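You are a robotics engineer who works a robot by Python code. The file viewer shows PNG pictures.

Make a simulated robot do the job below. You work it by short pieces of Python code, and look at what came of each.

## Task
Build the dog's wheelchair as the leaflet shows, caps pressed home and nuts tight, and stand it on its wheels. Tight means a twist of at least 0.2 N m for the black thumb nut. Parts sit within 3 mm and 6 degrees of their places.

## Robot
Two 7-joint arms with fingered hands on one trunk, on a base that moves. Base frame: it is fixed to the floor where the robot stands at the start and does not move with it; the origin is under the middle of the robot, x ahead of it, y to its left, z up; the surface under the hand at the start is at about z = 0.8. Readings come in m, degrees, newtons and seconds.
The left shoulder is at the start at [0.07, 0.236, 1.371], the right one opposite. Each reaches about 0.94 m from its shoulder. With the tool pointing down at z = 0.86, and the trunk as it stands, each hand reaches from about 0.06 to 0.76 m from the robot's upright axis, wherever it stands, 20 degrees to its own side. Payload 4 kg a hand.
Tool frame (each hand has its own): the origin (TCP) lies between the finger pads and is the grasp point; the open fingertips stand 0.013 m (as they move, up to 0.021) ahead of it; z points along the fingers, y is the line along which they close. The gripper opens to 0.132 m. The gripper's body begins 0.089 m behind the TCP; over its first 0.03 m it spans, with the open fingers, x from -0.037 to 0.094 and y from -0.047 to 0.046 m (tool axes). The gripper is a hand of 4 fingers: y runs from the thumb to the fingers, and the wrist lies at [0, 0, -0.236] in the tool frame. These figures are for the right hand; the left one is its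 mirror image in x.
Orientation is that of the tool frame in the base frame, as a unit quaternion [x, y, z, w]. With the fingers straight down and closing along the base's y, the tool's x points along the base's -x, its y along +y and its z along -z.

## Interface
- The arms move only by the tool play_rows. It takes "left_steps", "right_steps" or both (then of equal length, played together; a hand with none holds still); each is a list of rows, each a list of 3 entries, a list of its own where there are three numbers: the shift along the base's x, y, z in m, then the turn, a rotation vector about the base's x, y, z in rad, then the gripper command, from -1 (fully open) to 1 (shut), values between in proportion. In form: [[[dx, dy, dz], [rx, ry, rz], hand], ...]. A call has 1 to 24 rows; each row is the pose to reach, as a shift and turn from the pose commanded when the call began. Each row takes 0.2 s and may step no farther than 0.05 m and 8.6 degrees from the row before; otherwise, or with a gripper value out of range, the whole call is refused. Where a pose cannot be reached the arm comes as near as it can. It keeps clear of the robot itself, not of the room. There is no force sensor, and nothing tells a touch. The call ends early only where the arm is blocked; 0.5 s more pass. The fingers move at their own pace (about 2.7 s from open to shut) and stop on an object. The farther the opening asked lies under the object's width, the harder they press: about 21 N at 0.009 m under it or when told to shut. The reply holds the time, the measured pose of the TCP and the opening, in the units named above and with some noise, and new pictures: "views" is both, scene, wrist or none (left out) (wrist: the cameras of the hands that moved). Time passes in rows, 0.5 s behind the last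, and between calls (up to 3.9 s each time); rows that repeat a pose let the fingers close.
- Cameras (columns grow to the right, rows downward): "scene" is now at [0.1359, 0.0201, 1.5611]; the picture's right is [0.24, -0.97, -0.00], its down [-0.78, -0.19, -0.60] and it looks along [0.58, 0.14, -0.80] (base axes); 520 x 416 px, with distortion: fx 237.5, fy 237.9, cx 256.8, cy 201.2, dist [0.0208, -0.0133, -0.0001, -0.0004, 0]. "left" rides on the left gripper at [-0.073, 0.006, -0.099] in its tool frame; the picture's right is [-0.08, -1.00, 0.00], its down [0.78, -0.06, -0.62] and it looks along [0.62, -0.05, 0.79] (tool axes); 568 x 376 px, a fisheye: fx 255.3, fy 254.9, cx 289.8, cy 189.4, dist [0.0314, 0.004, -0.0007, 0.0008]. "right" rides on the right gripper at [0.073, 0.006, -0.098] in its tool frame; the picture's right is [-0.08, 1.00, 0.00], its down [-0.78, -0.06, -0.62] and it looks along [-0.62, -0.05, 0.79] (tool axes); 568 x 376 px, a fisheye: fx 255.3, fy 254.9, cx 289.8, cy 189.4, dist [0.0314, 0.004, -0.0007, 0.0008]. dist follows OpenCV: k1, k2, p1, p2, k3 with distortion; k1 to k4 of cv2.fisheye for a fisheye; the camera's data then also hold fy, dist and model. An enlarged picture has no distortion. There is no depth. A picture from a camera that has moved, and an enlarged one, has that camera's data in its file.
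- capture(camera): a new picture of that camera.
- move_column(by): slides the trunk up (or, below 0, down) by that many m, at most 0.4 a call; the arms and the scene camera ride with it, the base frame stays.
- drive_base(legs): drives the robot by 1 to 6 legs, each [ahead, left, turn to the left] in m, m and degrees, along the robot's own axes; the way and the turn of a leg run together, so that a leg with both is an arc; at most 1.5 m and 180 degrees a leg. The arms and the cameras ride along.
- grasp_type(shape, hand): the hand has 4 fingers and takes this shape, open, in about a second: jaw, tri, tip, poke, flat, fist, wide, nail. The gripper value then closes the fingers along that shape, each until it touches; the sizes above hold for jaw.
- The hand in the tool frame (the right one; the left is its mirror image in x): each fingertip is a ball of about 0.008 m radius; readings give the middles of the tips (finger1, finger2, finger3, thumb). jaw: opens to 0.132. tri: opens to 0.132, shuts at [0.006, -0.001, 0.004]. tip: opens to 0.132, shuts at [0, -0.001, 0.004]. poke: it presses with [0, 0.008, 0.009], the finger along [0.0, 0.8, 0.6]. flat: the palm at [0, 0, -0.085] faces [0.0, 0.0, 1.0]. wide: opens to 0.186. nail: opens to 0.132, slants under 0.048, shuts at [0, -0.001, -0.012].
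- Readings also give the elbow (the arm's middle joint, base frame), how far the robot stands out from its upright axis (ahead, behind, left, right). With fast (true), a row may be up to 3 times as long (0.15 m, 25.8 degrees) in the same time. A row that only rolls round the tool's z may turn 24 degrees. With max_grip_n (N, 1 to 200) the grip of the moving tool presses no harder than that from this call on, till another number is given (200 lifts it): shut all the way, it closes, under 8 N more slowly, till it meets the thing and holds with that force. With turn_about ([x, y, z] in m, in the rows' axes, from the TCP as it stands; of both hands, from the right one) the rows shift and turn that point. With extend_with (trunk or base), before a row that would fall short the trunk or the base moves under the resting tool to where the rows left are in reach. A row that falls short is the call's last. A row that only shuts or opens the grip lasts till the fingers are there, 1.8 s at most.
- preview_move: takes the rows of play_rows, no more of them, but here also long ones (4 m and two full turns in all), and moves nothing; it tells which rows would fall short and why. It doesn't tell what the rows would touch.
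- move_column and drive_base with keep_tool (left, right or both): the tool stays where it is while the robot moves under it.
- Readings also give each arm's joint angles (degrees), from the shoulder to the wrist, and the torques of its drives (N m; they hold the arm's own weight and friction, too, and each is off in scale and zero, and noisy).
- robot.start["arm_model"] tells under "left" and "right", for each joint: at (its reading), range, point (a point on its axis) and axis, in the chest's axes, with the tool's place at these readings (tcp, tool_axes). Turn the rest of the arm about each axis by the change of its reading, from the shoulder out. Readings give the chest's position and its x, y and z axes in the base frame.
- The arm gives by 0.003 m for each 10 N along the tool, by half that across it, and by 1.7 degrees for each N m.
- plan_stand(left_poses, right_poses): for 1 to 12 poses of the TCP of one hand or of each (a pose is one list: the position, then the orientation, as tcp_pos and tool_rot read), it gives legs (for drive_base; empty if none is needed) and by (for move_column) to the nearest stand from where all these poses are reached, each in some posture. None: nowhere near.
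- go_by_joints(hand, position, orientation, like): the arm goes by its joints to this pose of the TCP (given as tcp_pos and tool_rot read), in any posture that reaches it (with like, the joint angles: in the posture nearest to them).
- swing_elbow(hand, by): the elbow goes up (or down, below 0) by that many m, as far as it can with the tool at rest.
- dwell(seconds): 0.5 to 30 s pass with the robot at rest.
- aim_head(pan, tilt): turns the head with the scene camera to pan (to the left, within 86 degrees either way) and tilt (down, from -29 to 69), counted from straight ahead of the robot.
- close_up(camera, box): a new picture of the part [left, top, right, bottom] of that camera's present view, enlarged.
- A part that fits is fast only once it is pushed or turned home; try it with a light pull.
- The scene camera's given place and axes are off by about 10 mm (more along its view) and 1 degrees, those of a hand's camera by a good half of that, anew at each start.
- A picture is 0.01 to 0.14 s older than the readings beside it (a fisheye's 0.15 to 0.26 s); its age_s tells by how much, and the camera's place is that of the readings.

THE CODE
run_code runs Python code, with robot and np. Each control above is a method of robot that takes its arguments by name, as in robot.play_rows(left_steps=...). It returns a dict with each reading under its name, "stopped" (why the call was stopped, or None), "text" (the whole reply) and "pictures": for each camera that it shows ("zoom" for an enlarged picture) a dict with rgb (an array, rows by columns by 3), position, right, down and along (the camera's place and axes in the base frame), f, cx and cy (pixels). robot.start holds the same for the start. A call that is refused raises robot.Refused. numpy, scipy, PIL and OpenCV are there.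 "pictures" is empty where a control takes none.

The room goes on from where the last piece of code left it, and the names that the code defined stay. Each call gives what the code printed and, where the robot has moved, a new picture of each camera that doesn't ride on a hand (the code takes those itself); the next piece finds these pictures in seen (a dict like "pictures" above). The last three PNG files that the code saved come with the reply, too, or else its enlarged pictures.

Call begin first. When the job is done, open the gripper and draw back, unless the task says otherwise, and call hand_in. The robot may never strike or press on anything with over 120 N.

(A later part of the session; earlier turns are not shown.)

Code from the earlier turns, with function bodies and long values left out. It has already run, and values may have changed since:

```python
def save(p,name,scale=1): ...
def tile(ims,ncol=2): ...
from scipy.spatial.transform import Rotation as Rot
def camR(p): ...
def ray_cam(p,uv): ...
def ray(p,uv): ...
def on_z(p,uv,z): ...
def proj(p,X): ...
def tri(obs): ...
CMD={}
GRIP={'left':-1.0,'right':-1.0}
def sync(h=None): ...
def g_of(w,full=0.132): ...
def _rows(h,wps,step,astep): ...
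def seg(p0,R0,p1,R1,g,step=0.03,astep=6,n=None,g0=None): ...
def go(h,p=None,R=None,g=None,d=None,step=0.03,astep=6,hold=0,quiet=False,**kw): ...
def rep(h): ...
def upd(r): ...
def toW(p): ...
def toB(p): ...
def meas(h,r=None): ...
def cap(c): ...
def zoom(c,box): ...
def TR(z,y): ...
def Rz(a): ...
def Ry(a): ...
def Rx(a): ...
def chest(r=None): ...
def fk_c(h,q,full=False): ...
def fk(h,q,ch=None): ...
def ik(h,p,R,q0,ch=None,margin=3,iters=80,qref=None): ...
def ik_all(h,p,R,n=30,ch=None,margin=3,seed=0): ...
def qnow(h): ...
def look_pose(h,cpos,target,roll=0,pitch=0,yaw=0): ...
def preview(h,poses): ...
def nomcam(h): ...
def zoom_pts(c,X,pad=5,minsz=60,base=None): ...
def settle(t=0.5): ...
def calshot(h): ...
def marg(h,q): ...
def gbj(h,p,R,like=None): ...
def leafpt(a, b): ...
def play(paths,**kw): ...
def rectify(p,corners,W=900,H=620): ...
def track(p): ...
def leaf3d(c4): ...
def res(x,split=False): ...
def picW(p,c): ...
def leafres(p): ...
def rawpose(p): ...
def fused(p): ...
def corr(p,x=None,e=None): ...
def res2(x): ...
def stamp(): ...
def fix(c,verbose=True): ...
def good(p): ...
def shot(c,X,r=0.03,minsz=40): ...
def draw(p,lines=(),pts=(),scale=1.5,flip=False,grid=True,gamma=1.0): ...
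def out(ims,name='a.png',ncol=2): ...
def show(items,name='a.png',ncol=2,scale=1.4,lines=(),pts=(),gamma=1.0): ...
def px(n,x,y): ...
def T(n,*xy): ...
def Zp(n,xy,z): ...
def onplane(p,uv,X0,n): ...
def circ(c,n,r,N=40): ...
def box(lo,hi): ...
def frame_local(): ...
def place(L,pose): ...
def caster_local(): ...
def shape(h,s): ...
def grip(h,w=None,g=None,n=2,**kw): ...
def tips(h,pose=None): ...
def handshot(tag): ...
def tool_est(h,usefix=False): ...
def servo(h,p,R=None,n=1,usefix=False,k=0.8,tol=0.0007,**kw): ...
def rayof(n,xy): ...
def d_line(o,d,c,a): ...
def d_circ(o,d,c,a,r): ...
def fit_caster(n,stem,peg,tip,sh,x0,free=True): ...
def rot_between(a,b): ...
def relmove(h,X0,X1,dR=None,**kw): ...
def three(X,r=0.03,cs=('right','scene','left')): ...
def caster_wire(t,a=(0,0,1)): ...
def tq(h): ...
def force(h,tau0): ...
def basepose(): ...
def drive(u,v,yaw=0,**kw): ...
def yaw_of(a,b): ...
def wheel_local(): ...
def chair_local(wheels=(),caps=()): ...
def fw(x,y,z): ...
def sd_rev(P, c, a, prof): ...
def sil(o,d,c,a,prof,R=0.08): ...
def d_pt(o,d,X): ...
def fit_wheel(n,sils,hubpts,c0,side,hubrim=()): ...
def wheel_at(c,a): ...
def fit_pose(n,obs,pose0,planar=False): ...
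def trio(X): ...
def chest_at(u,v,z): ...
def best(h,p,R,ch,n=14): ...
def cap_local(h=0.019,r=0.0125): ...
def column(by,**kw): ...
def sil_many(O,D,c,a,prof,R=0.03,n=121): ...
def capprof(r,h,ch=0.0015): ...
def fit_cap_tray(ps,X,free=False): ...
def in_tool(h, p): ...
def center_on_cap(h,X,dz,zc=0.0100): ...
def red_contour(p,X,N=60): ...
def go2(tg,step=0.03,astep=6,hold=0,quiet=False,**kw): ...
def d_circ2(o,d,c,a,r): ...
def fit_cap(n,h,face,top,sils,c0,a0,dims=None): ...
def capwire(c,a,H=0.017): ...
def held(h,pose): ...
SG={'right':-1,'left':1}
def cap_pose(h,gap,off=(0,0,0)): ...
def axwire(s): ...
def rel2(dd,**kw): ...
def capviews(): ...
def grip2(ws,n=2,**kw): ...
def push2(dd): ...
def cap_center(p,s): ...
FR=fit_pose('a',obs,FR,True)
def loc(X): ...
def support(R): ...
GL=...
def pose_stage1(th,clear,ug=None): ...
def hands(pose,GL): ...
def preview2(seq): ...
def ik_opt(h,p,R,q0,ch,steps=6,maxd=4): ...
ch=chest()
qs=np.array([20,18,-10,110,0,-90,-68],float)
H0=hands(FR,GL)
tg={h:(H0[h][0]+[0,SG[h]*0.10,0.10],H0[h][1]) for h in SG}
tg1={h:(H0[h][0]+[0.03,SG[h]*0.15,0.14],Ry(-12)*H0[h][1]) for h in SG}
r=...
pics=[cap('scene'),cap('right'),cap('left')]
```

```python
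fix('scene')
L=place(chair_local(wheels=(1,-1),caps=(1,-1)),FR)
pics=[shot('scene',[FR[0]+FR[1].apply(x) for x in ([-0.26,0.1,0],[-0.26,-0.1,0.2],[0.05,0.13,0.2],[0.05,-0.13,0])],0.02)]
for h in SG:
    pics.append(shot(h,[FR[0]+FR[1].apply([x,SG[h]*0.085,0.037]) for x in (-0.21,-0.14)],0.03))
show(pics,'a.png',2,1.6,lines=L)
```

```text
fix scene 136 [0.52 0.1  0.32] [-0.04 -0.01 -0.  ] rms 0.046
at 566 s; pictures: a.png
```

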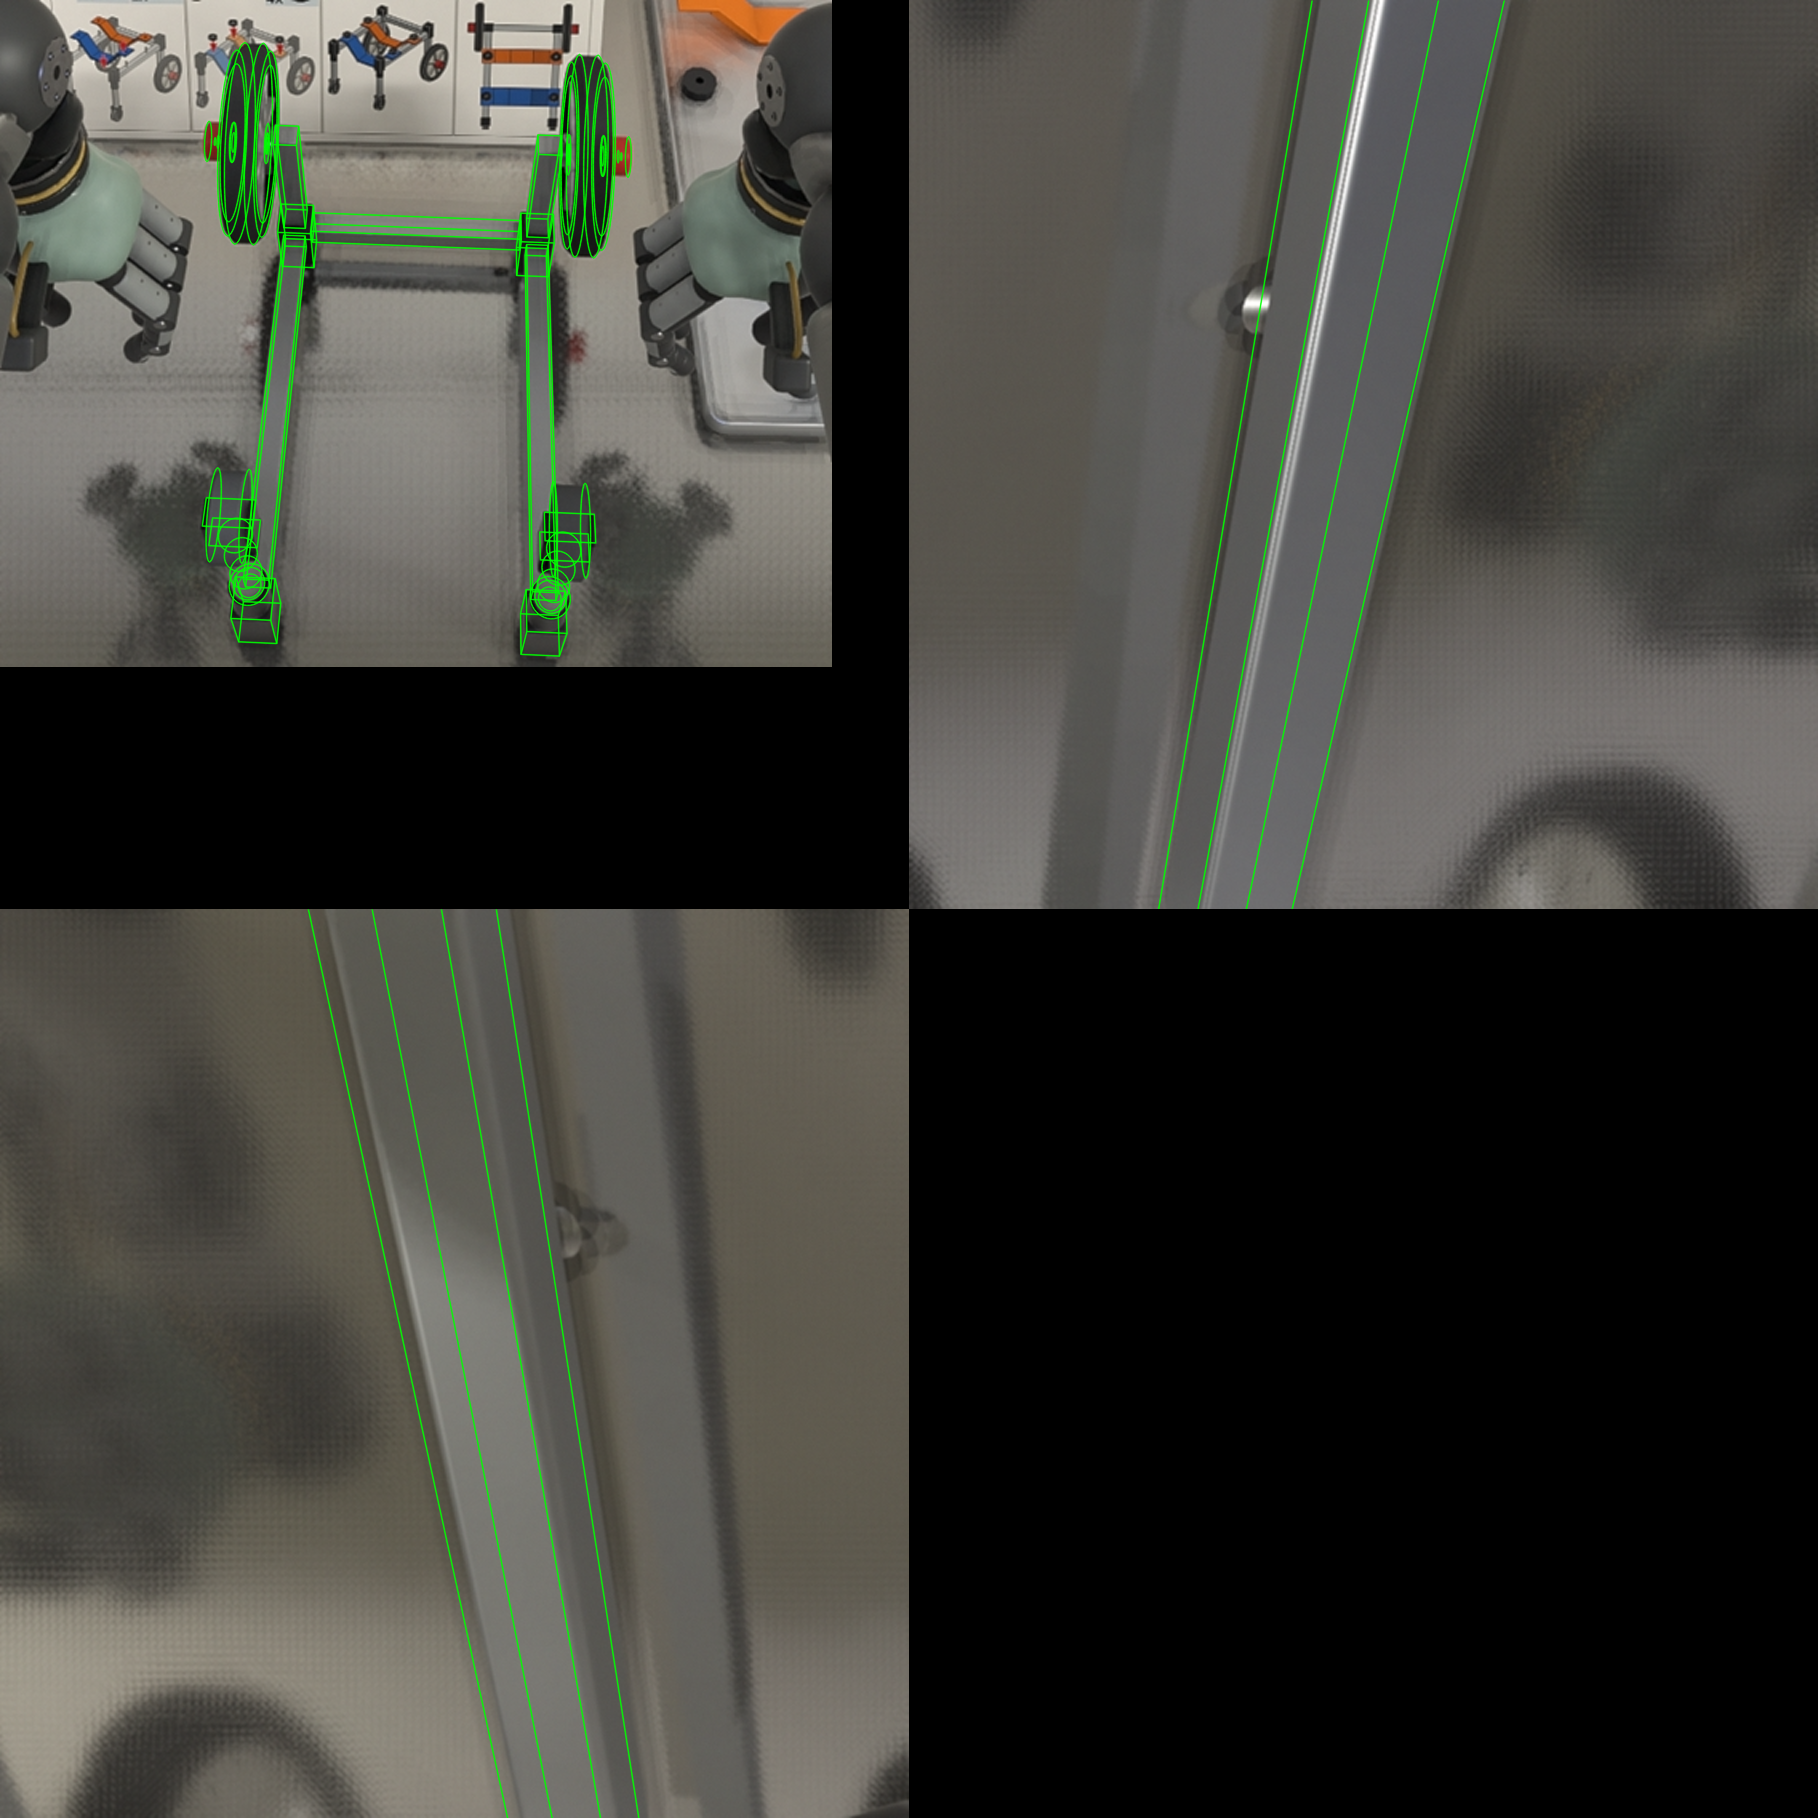

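```python
r=go2({h:(H0[h][0]+[0,SG[h]*0.06,0.045],H0[h][1]) for h in SG},step=0.015,quiet=True)
r=go2({h:(H0[h][0]+[0,SG[h]*0.0,0.035],H0[h][1]) for h in SG},step=0.01)
settle()
fix('scene')
pics=[shot('scene',[FR[0]+FR[1].apply(x) for x in ([-0.26,0.1,0],[-0.26,-0.1,0.2],[0.05,0.13,0.2],[0.05,-0.13,0])],0.02)]
for h in SG:
    pics.append(shot(h,[CMD[h][0]-[0,0,0.02]],0.05))
show(pics,'a.png',2,1.6,lines=L)
```

```text
right t 569.5 pos [0.4671 0.0896 0.8741] err mm [ 1.7 -2.   0.6] rot err [-0.1 -0.2  0.2] w 0.0366 q [9.2, -5.4, -14.4, 83.5, -4.2, -92.8, -69.3]
left t 569.5 pos [0.4707 0.2605 0.8752] err mm [0.8 1.  1.7] rot err [ 0.1  0.  -0.2] w 0.0355 q [10.2, -5.7, -12.7, 82.4, -7.5, -93.0, -70.8]
fix scene 137 [0.58 0.05 0.34] [-0.04 -0.01  0.  ] rms 0.047
at 570 s; pictures: scene, a.png
```

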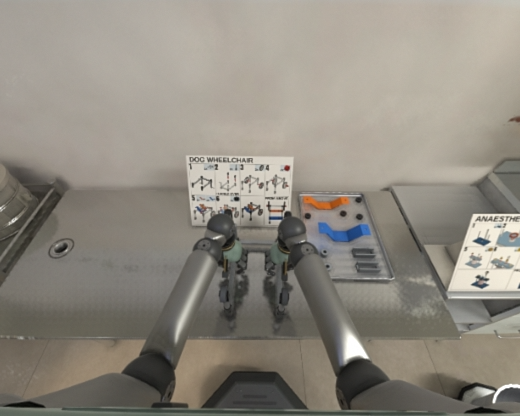

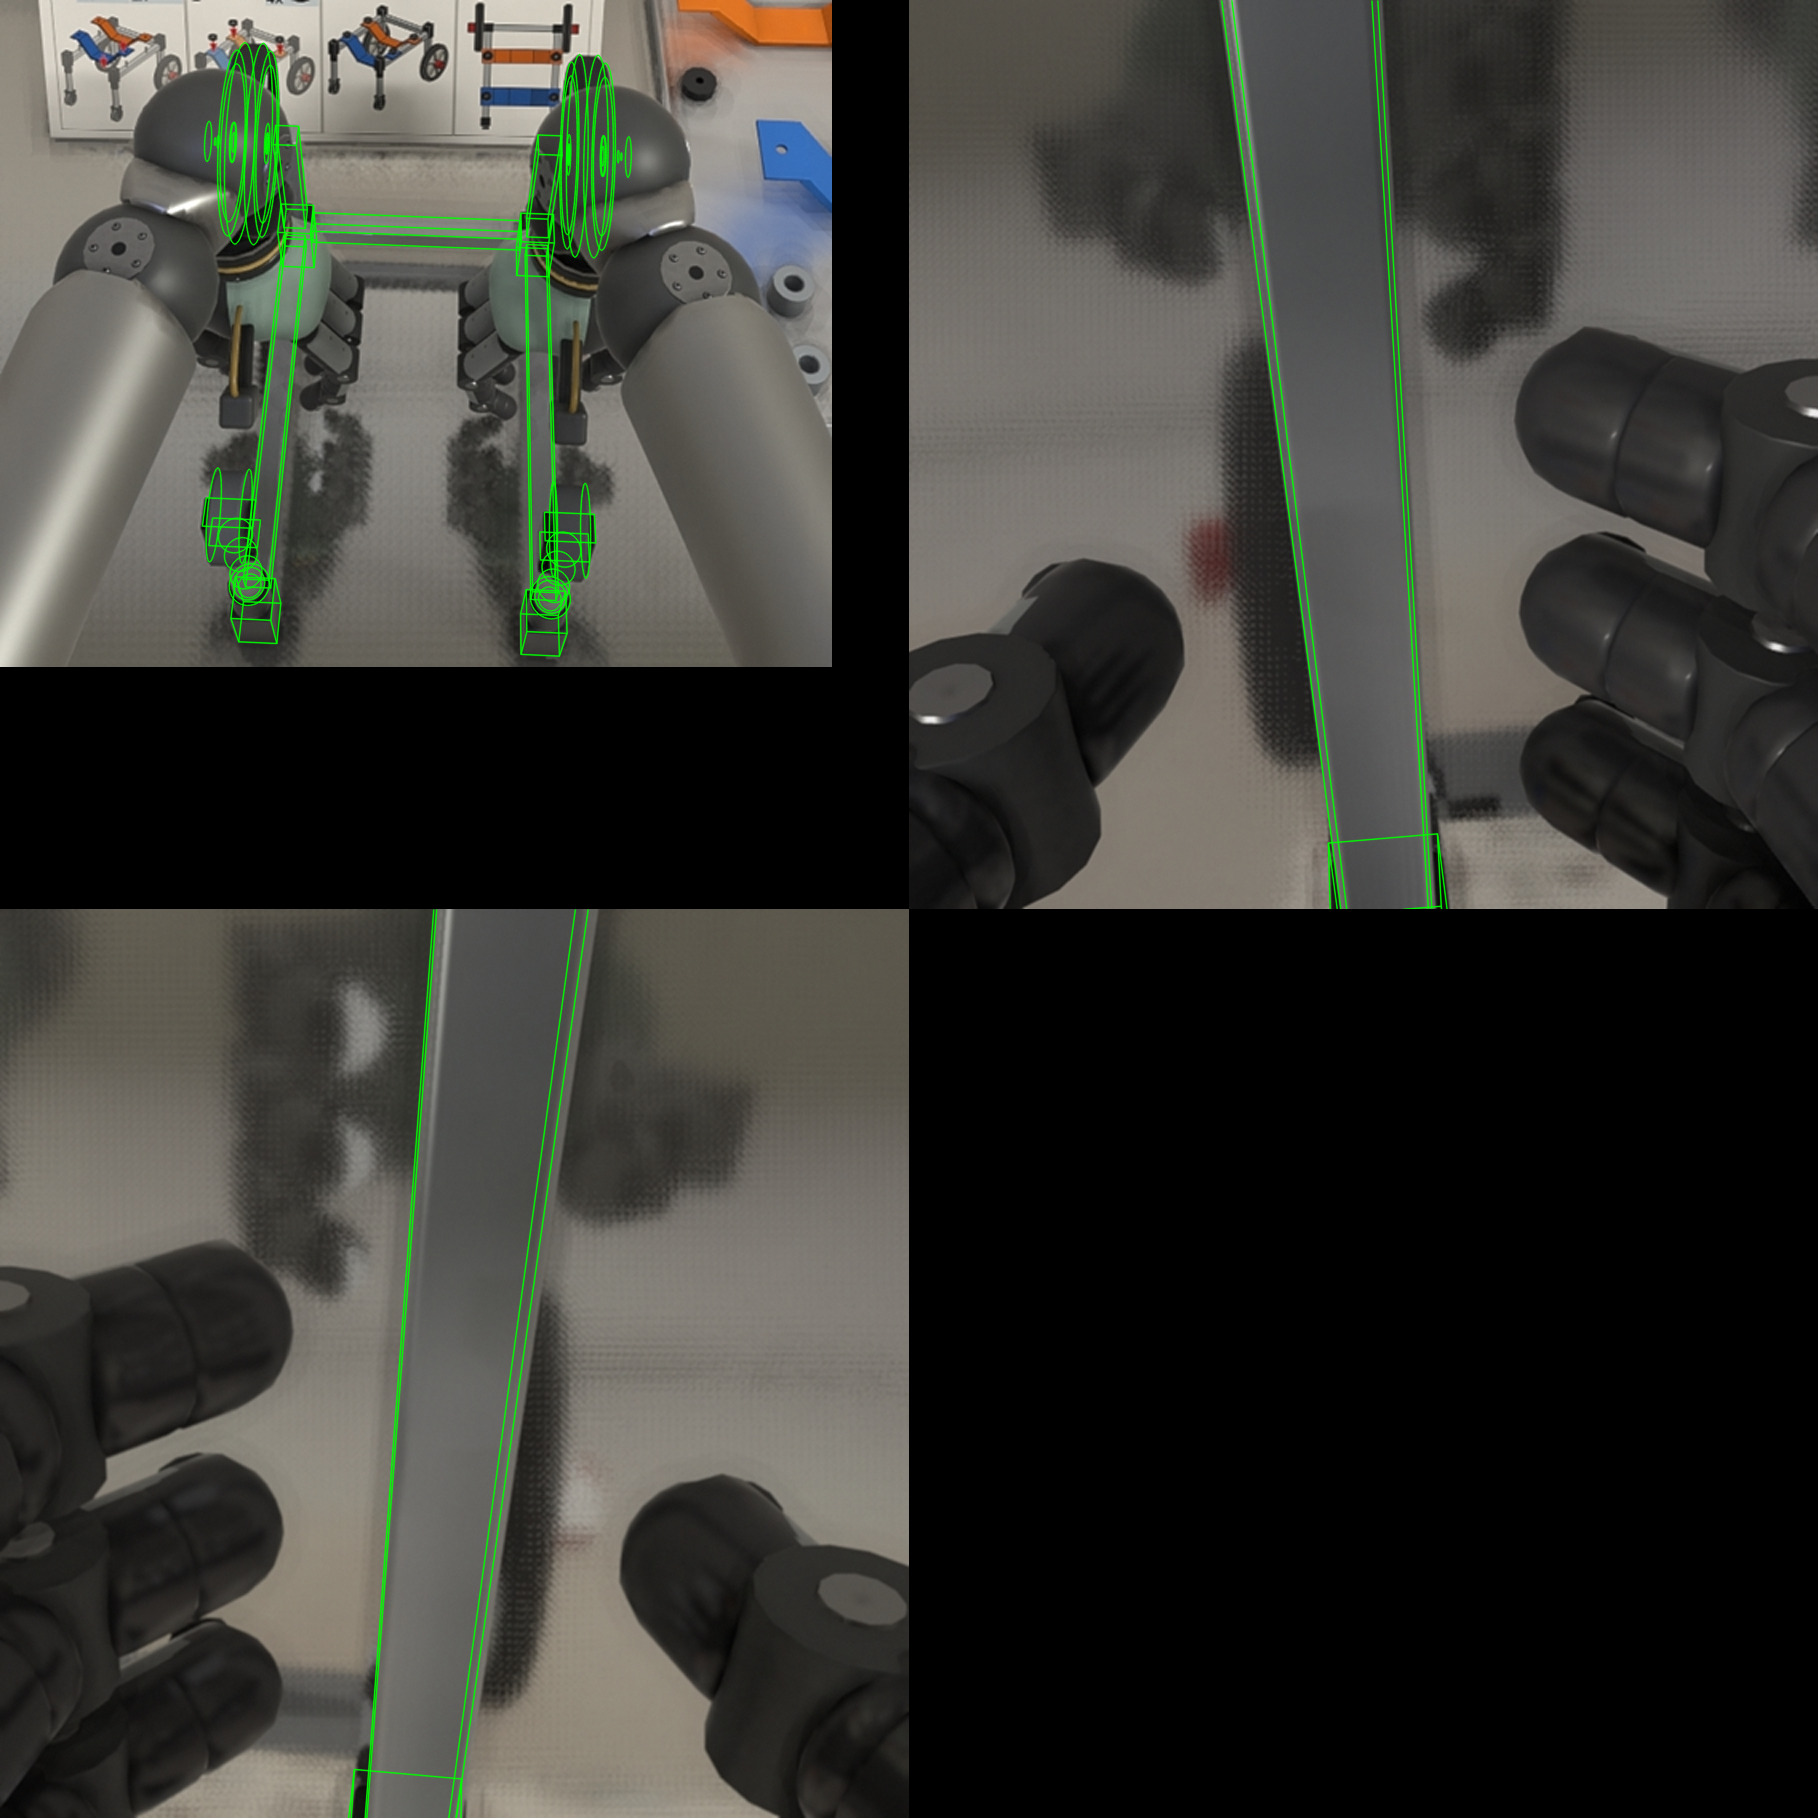

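```python
r=go2({h:(H0[h][0],H0[h][1]) for h in SG},step=0.008)
settle()
for h in SG: print(h,[loc(t).round(4).tolist() for t in tips(h,meas(h))])
seq=[hands(pose_stage1(th,0.008),GL) for th in np.linspace(0,93.2,22)]
print(preview2(seq))
```

```text
right t 571.4 pos [0.4661 0.0905 0.8388] err mm [ 0.7 -1.   0.3] rot err [-0.1 -0.2  0.2] w 0.0366 q [9.8, -5.2, -14.5, 77.4, -4.4, -87.1, -69.0]
left t 571.4 pos [0.4707 0.259  0.8394] err mm [ 0.8 -0.5  0.9] rot err [ 0.1  0.  -0.2] w 0.0355 q [10.9, -5.2, -13.3, 76.0, -7.5, -87.1, -70.3]
right [[-0.1428, -0.0599, 0.0372], [-0.1196, -0.0591, 0.0373], [-0.097, -0.0587, 0.0372], [-0.1195, -0.1135, 0.0362]]
left [[-0.1424, 0.0574, 0.0387], [-0.1189, 0.057, 0.039], [-0.0968, 0.0578, 0.0385], [-0.1194, 0.1107, 0.0374]]
every row is in reach
left fingertips at the last pose, as now bent (base frame): [[0.784, 0.341, 0.946], [0.783, 0.341, 0.969], [0.782, 0.341, 0.992], [0.799, 0.393, 0.969]]
right fingertips at the last pose, as now bent (base frame): [[0.754, 0.228, 0.946], [0.753, 0.229, 0.969], [0.752, 0.23, 0.992], [0.741, 0.177, 0.969]]
at 572 s; pictures: scene
```

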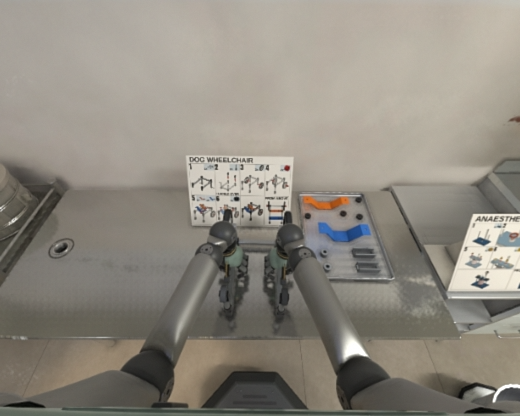

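```python
rel2({'right':[0,0.001,0],'left':[0,0.0008,-0.001]})
TAU0={h:tq(h) for h in SG}
grip2({'right':0.019,'left':0.019},n=2)
grip2({'right':0.0,'left':0.0},n=3,max_grip_n=200)
settle()
for h in SG: rep(h); print(h,[loc(t).round(4).tolist() for t in tips(h,meas(h))], force(h,TAU0[h]))
fix('scene')
pics=[shot('scene',[FR[0]+FR[1].apply(x) for x in ([-0.26,0.1,0],[-0.26,-0.1,0.2],[0.05,0.13,0.2],[0.05,-0.13,0])],0.02)]
for h in SG:
    pics.append(shot(h,[CMD[h][0]],0.04))
show(pics,'a.png',3,1.1,lines=L)
```

```text
right t 572.4 pos [0.466  0.0905 0.8387] err mm [ 0.6 -2.   0.2] rot err [-0.1 -0.2  0.2] w 0.0366 q [9.8, -5.2, -14.6, 77.4, -4.3, -87.1, -68.9]
left t 572.4 pos [0.4698 0.26   0.8382] err mm [-0.1 -0.3  0.7] rot err [ 0.1  0.  -0.2] w 0.0355 q [10.9, -5.2, -13.3, 75.8, -7.5, -86.9, -70.3]
right t 576.3 pos [0.4662 0.0903 0.8383] err mm [ 0.8 -2.3 -0.2] rot err [-0.1 -0.   0.2] w 0.0125 q [9.8, -5.2, -14.5, 77.3, -4.3, -87.1, -68.9]
right [[-0.1414, -0.073, 0.0362], [-0.1189, -0.0733, 0.0372], [-0.0965, -0.073, 0.0367], [-0.1194, -0.1007, 0.0379]] [-0.5241  0.7663  0.9148]
left t 576.3 pos [0.47   0.2594 0.8371] err mm [ 0.1 -0.9 -0.4] rot err [ 0.1  0.  -0.2] w 0.0109 q [10.8, -5.2, -13.3, 75.8, -7.5, -86.8, -70.3]
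left [[-0.1428, 0.0704, 0.0354], [-0.1201, 0.0706, 0.0358], [-0.0972, 0.0705, 0.0366], [-0.1201, 0.0987, 0.036]] [-0.1813 -0.6956  2.2704]
fix scene 137 [0.58 0.09 0.29] [-0.04 -0.01 -0.  ] rms 0.047
at 576 s; pictures: scene, a.png
```

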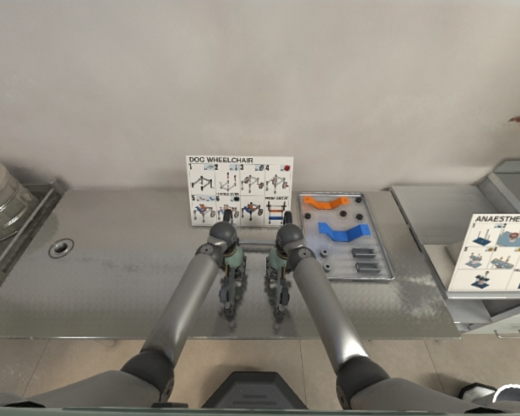

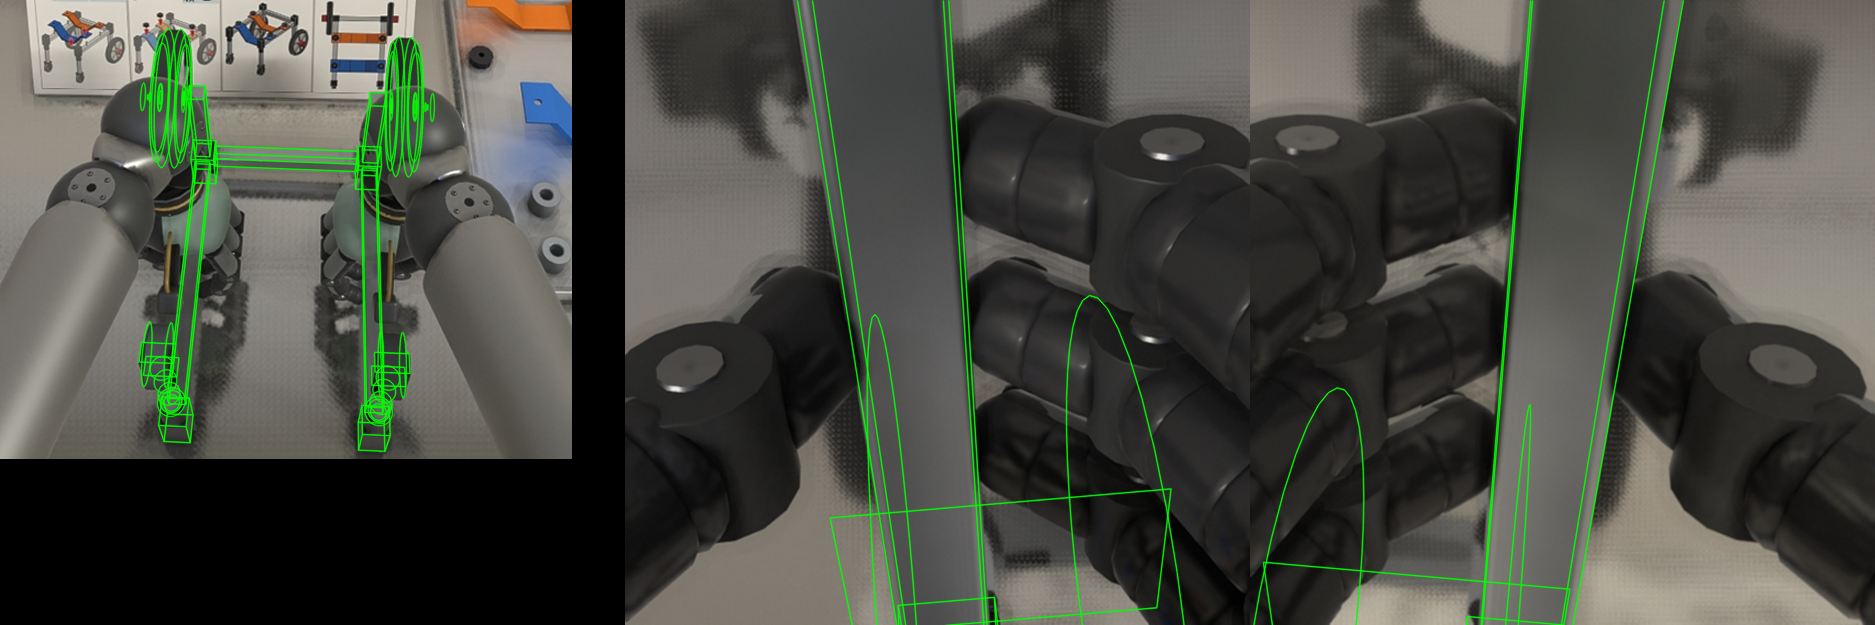

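```python
GL1={h:(FR[1].inv().apply(CMD[h][0]-FR[0]),FR[1].inv()*CMD[h][1]) for h in SG}
TAU1={h:tq(h) for h in SG}
P1=pose_stage1(0,0.012)
r=go2(hands(P1,GL1),step=0.004)
settle(1.0)
for h in SG: rep(h); print(h,[loc(t).round(4).tolist() for t in tips(h,meas(h))], force(h,TAU1[h]))
def chairviews(P,r=0.02):
    fix('scene')
    pics=[shot('scene',[P[0]+P[1].apply(x) for x in ([-0.26,0.1,0],[-0.26,-0.1,0.2],[0.05,0.13,0.2],[0.05,-0.13,0],[-0.26,0.1,0.2],[0.05,-0.13,0.2])],r)]
    return pics
pics=chairviews(P1)
for h in SG:
    pics.append(cap(h))
show(pics,'a.png',2,1.6,lines=place(frame_local(),P1))
```

```text
right t 577.4 pos [0.465  0.092  0.8488] err mm [-0.4 -0.6 -1.7] rot err [-0.   0.2  0.1] w 0.0124 q [9.5, -5.4, -14.4, 79.2, -4.5, -88.9, -68.8]
left t 577.4 pos [0.4689 0.2595 0.8494] err mm [-1.  -0.8 -0.1] rot err [-0.   0.2 -0.2] w 0.0109 q [10.4, -5.4, -12.9, 78.2, -7.8, -89.1, -70.3]
right t 578.4 pos [0.4651 0.092  0.8488] err mm [-0.3 -0.5 -1.7] rot err [0.  0.1 0.1] w 0.0122 q [9.5, -5.4, -14.3, 79.2, -4.6, -88.9, -68.9]
right [[-0.1425, -0.0712, 0.0468], [-0.12, -0.0715, 0.0477], [-0.0974, -0.0708, 0.0476], [-0.1206, -0.099, 0.0484]] [ 0.5091 -0.963   1.1846]
left t 578.4 pos [0.4697 0.2604 0.8503] err mm [-0.2  0.1  0.8] rot err [-0.1  0.1 -0. ] w 0.0109 q [10.3, -5.4, -13.1, 78.5, -7.8, -89.0, -70.2]
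left [[-0.1431, 0.0714, 0.0487], [-0.1204, 0.0717, 0.049], [-0.0975, 0.0716, 0.0498], [-0.1204, 0.0997, 0.0492]] [ 0.5623 -0.0594  1.5339]
fix scene 136 [0.59 0.04 0.33] [-0.04 -0.01 -0.  ] rms 0.048
at 578 s; pictures: scene, a.png
```

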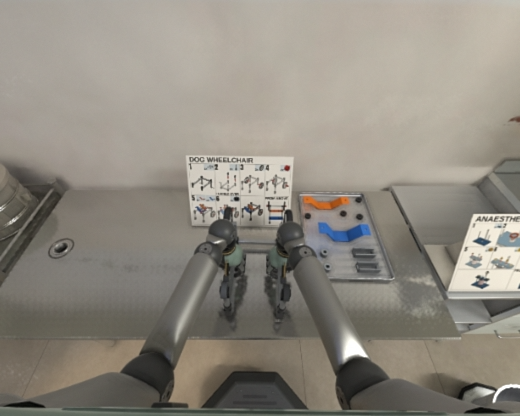

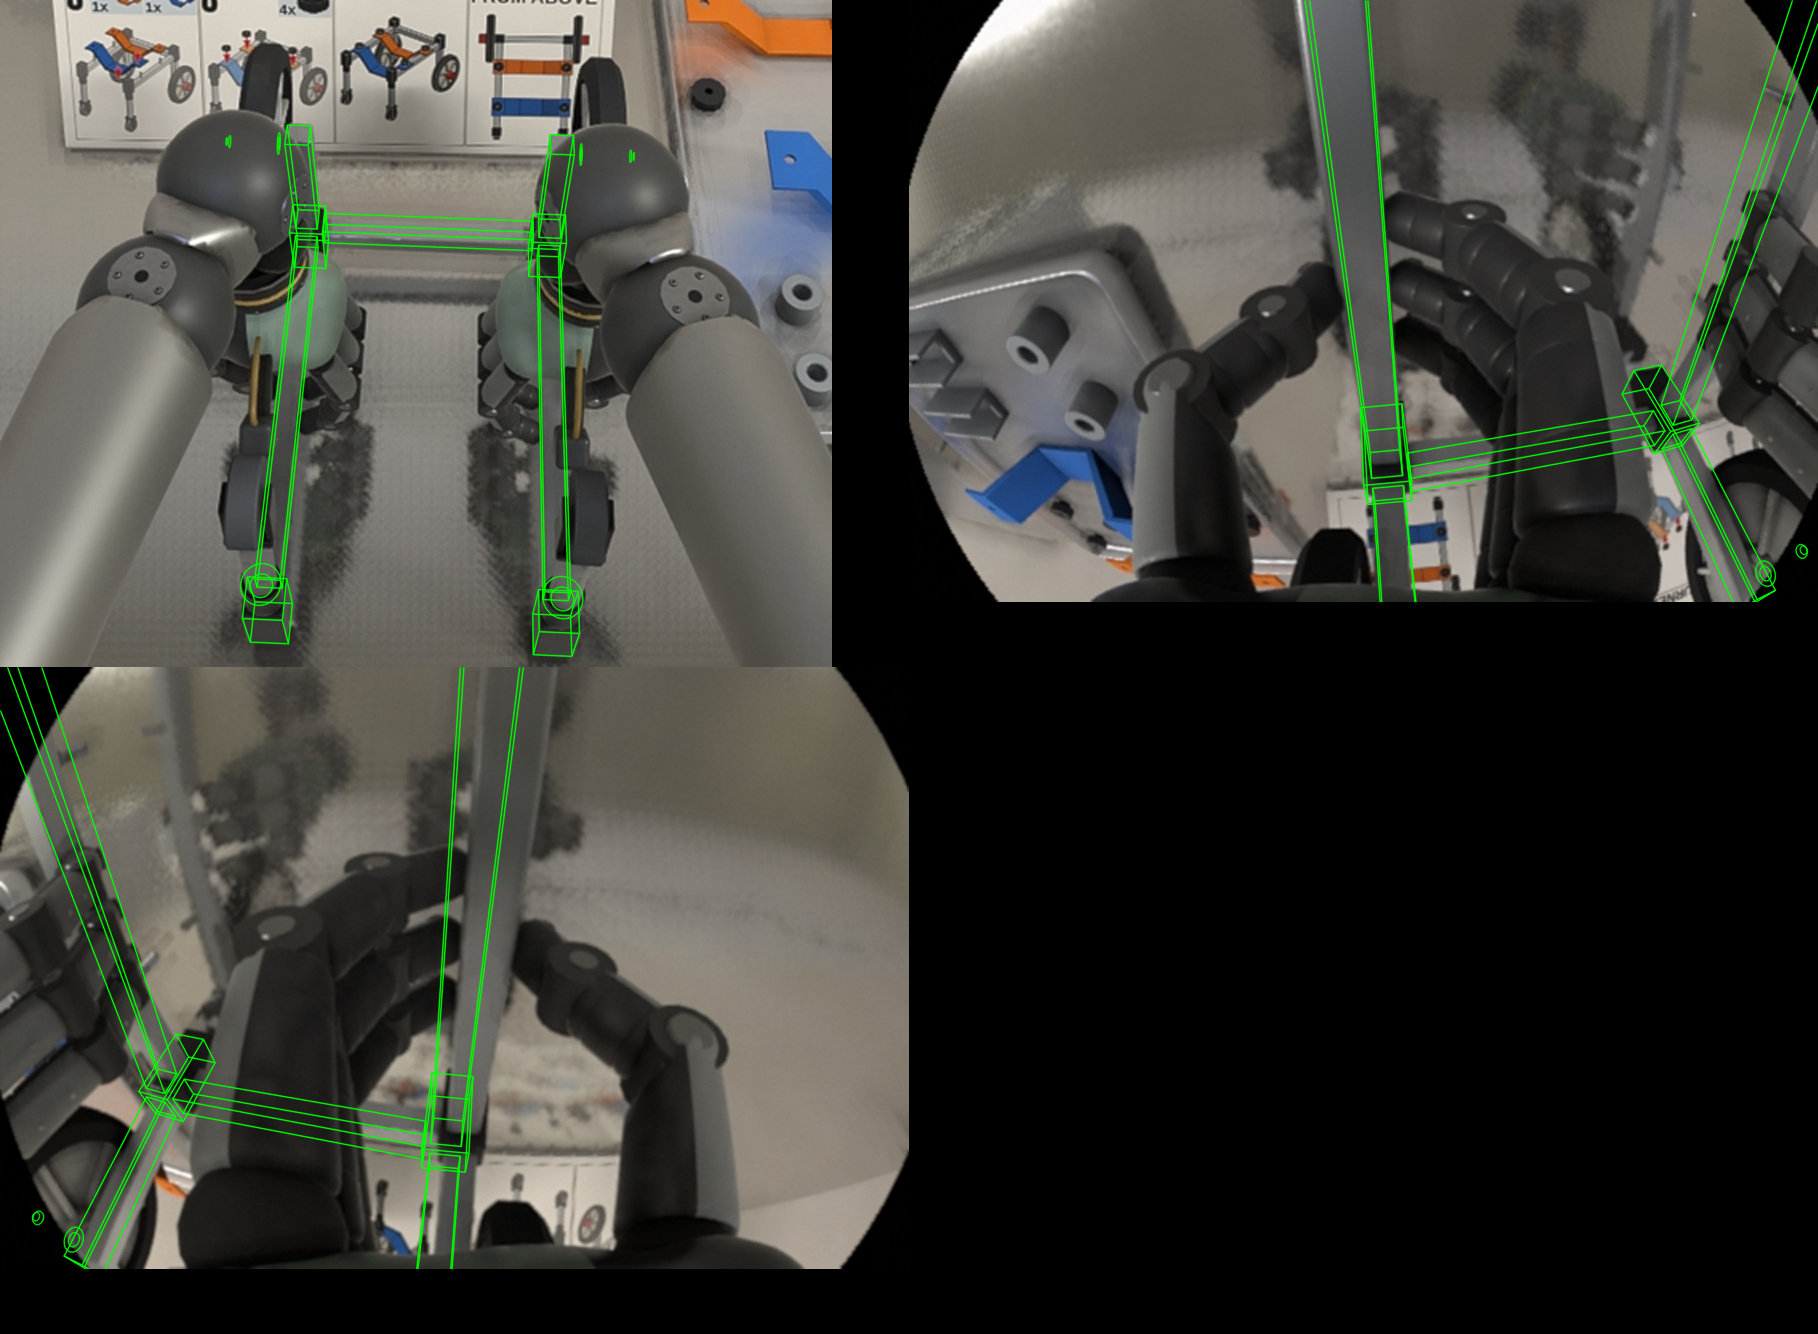

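```python
def playseq(seq,**kw): return play({h:[(H[h][0],H[h][1],GRIP[h]) for H in seq] for h in SG},**kw)
seq=[hands(pose_stage1(th,0.012),GL1) for th in np.linspace(0,45,19)[1:]]
print(preview2(seq).splitlines()[0])
r=playseq(seq); settle()
for h in SG: rep(h)
P1=pose_stage1(45,0.012)
pics=chairviews(P1)+[good(cap(h)) for h in SG]
show(pics,'a.png',2,1.5,lines=place(frame_local(),P1))
```

```text
every row is in reach
right t 582.9 pos [0.5124 0.0864 0.9412] err mm [-1.2 -0.6 -0. ] rot err [ 0.   0.1 -0. ] w 0.0122 q [6.3, 21.7, -49.8, 102.8, 28.2, -56.4, -63.4]
left t 582.9 pos [0.5141 0.2541 0.9412] err mm [-0.2 -0.7  0.7] rot err [-0.1 -0.  -0.4] w 0.0108 q [5.4, 19.7, -48.4, 102.1, 28.5, -55.6, -66.1]
fix scene 116 [0.49 0.15 0.32] [-0.04 -0.01  0.  ] rms 0.067
at 583 s; pictures: scene, a.png
```

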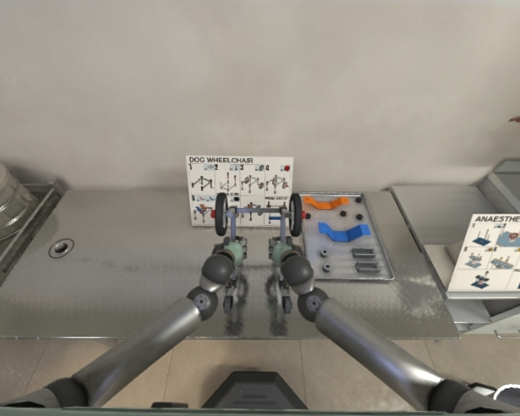

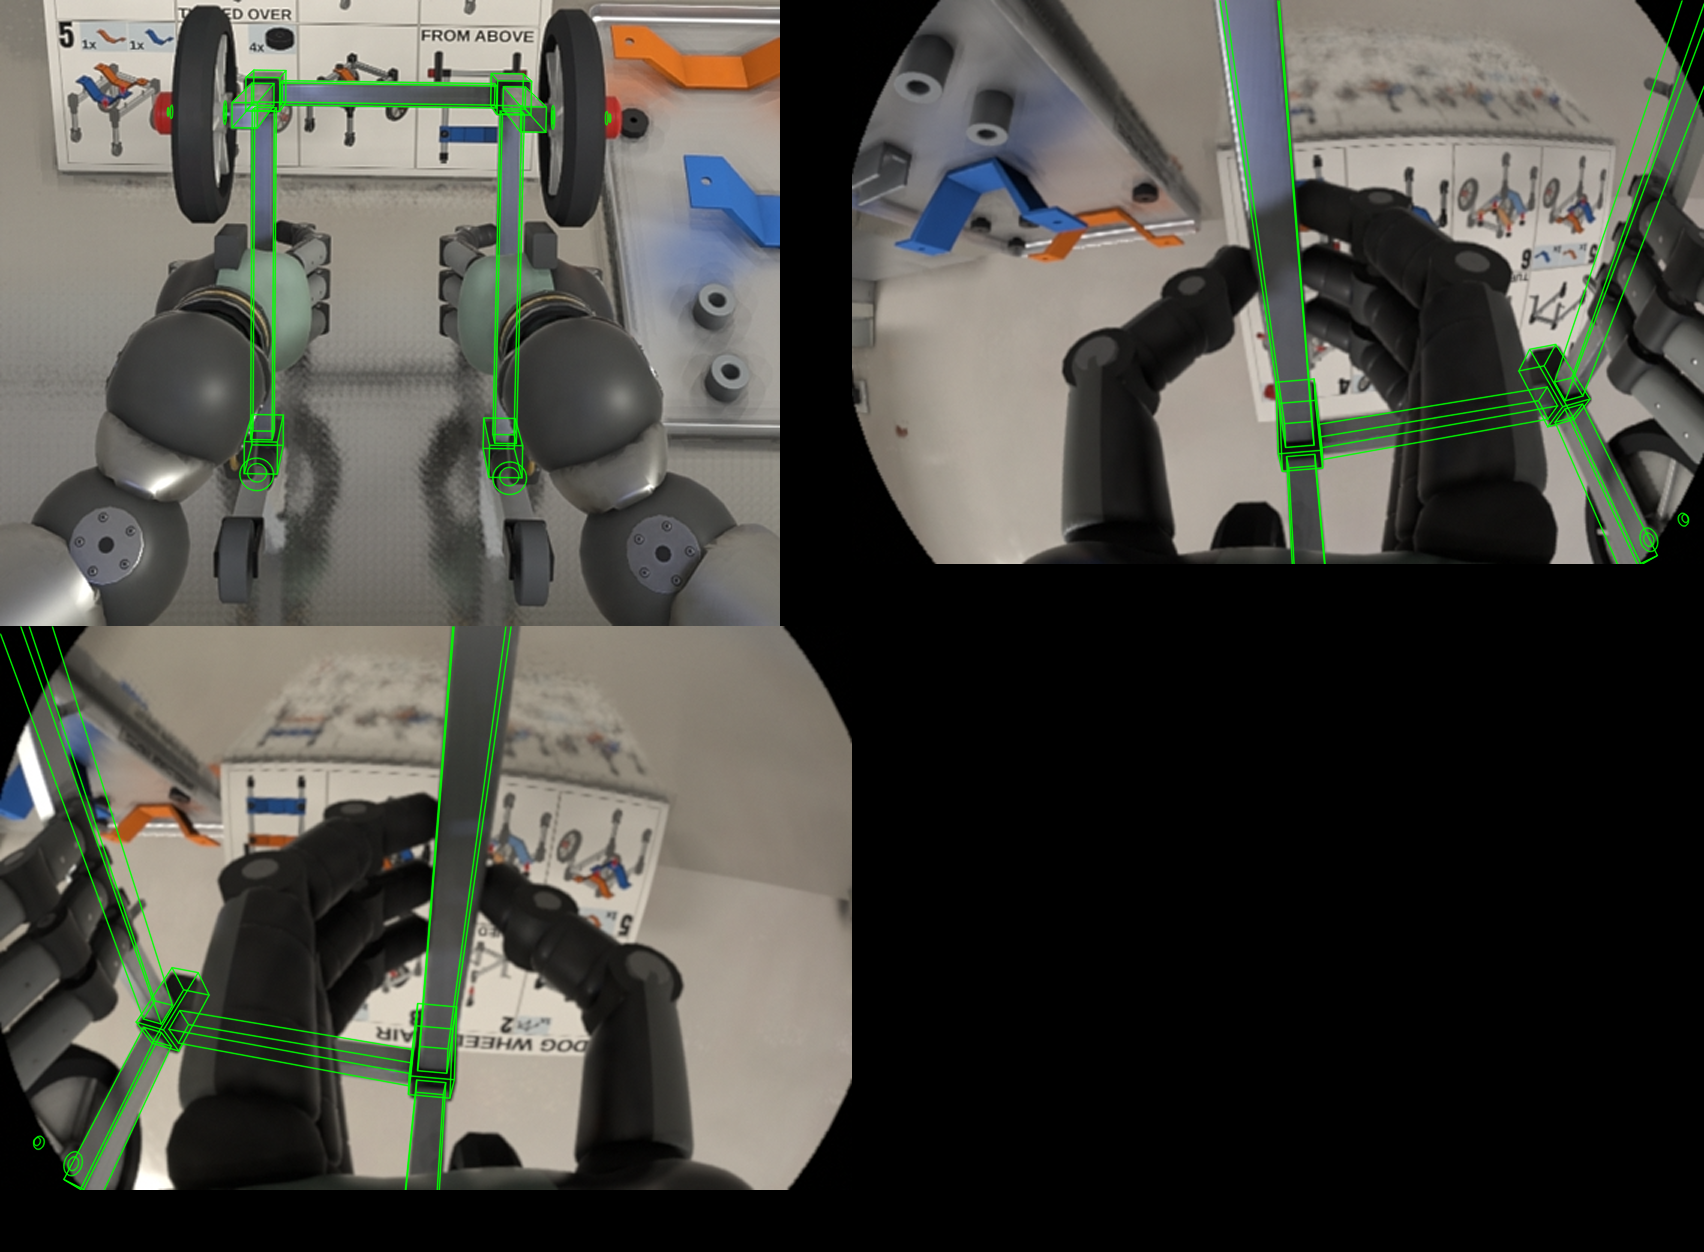

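```python
for th in (85,86.8,88,90,93.2):
    R=Ry(-th); print(th,'block',R.apply([-0.2655,0,0])[2].round(4),'caster',(R.apply([-0.254,0,0.1855])[2]-0.022).round(4))
TH1=86.8
seq=[hands(pose_stage1(th,0.012),GL1) for th in np.linspace(45,TH1,18)[1:]]
print(preview2(seq).splitlines()[0])
r=playseq(seq); settle()
for h in SG: rep(h)
P1=pose_stage1(TH1,0.012); print(P1[0])
pics=chairviews(P1)+[good(cap(h)) for h in SG]
show(pics,'a.png',2,1.5,lines=place(chair_local(),P1))
```

```text
85 block -0.2645 caster -0.2589
86.8 block -0.2651 caster -0.2652
88 block -0.2653 caster -0.2694
90 block -0.2655 caster -0.276
93.2 block -0.2651 caster -0.286
every row is in reach
right t 587.2 pos [0.5509 0.0863 0.9581] err mm [ 0.4 -0.7  1.4] rot err [ 0.3  0.7 -0.3] w 0.0123 q [7.5, 15.2, -61.5, 75.3, 54.7, -1.6, -61.6]
left t 587.2 pos [0.5527 0.2548 0.9571] err mm [ 1.2 -0.   0.4] rot err [-0.1  0.5 -0.2] w 0.0109 q [7.3, 14.2, -60.7, 74.7, 53.7, -0.6, -62.5]
[0.5986 0.17   1.0742]
fix scene 119 [0.58 0.28 0.48] [-0.05  0.    0.  ] rms 0.054
at 587 s; pictures: scene, a.png
```

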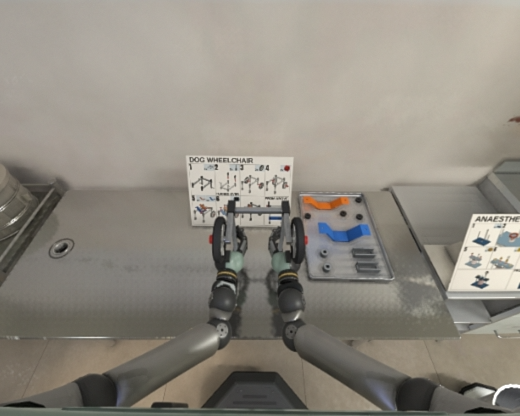

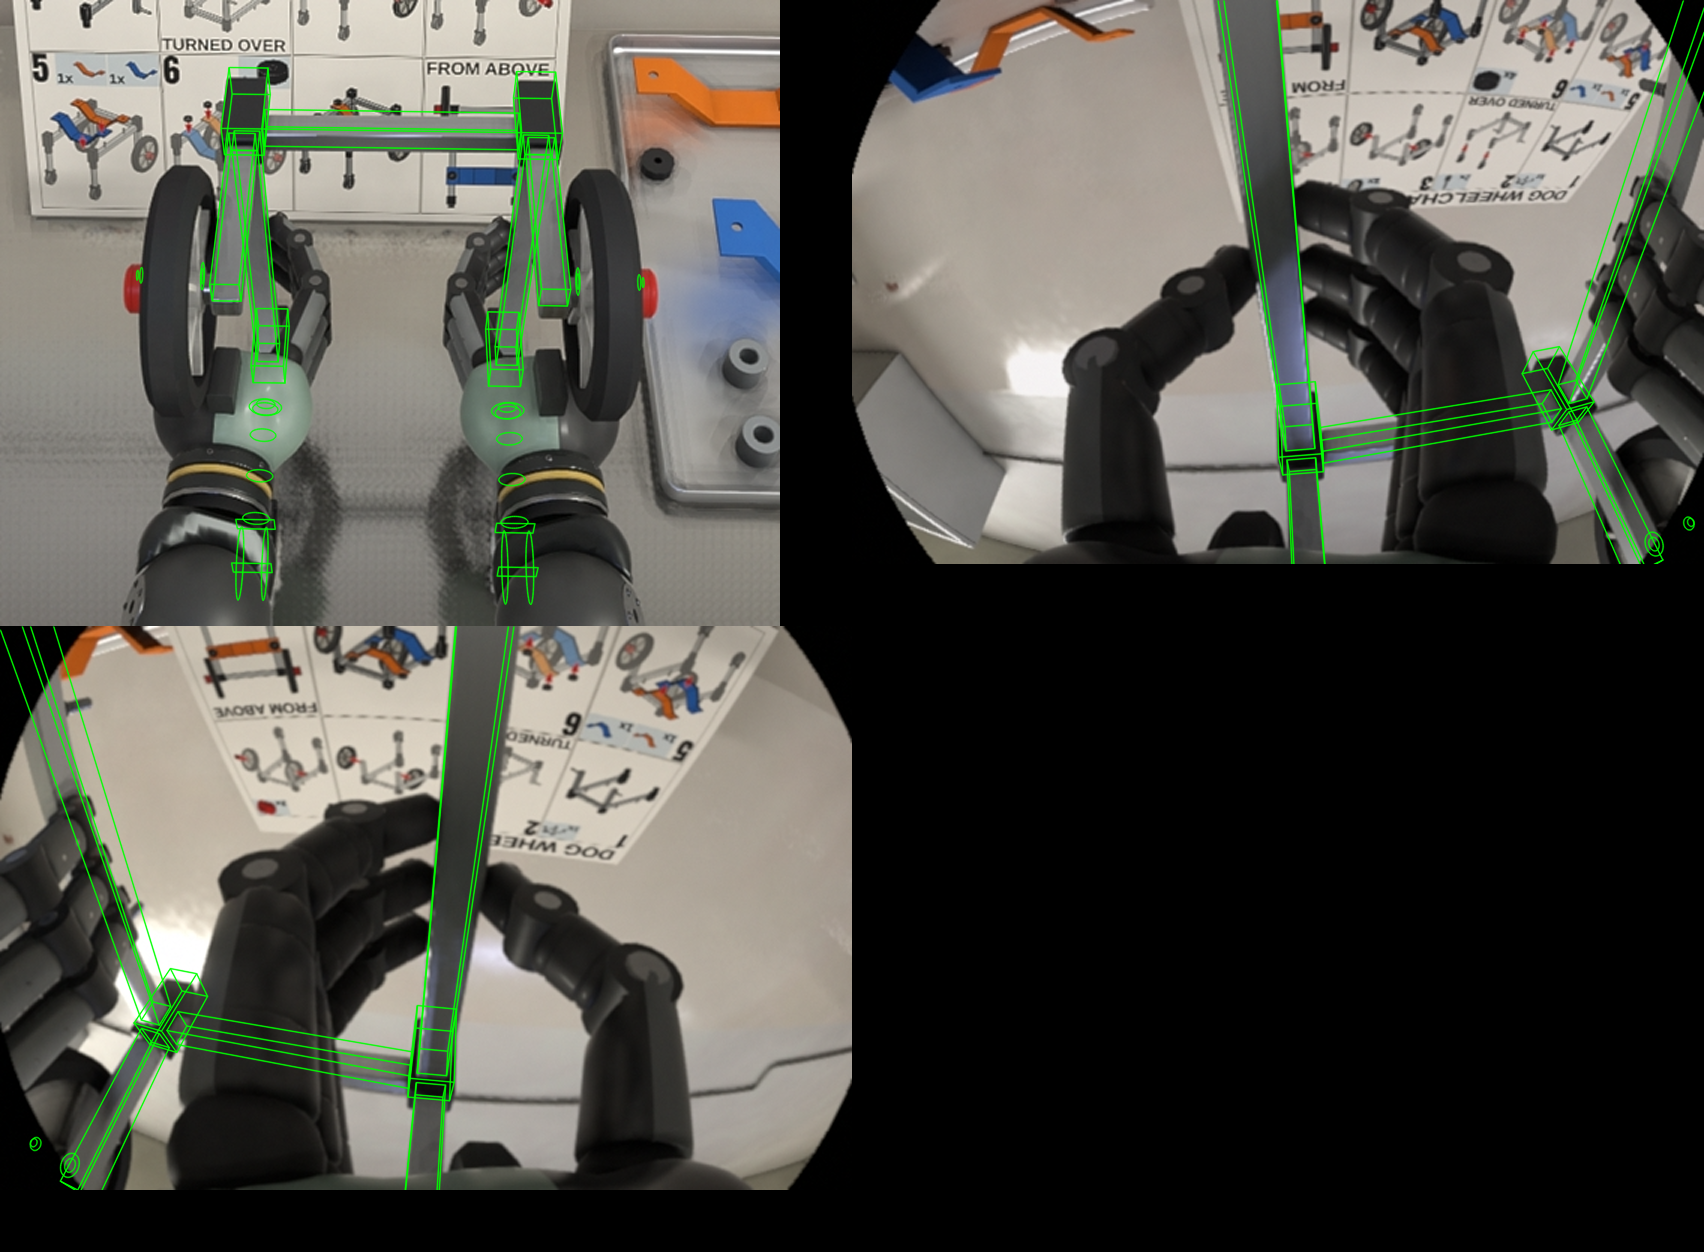

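```python
TAU1={h:tq(h) for h in SG}
for c in (0.008,0.004,0.001,-0.001):
    P1=pose_stage1(TH1,c)
    r=go2(hands(P1,GL1),step=0.002,quiet=True); settle()
    print(c,[(meas(h)[0][2].round(4),force(h,TAU1[h]).round(1)) for h in SG])
P1=pose_stage1(TH1,0)
pics=chairviews(P1)+[good(cap(h)) for h in SG]
show(pics,'a.png',2,1.5,lines=place(chair_local(),P1))
```

```text
0.008 [(np.float64(0.9527), array([ 0.9, -0.2, -0.6])), (np.float64(0.952), array([ 1.7, -0.2,  1.2]))]
0.004 [(np.float64(0.9484), array([ 2.1,  0.2, -1.9])), (np.float64(0.9493), array([ 3. ,  0. , -1.1]))]
0.001 [(np.float64(0.9479), array([ 0.6,  1.6, -6.3])), (np.float64(0.9488), array([ 5. , -1.3, -7.3]))]
-0.001 [(np.float64(0.948), array([-0.2,  0.2, -8.5])), (np.float64(0.9489), array([ 3.5,  0.2, -8.6]))]
fix scene 121 [0.57 0.19 0.52] [-0.05  0.   -0.  ] rms 0.059
at 592 s; pictures: scene, a.png
```

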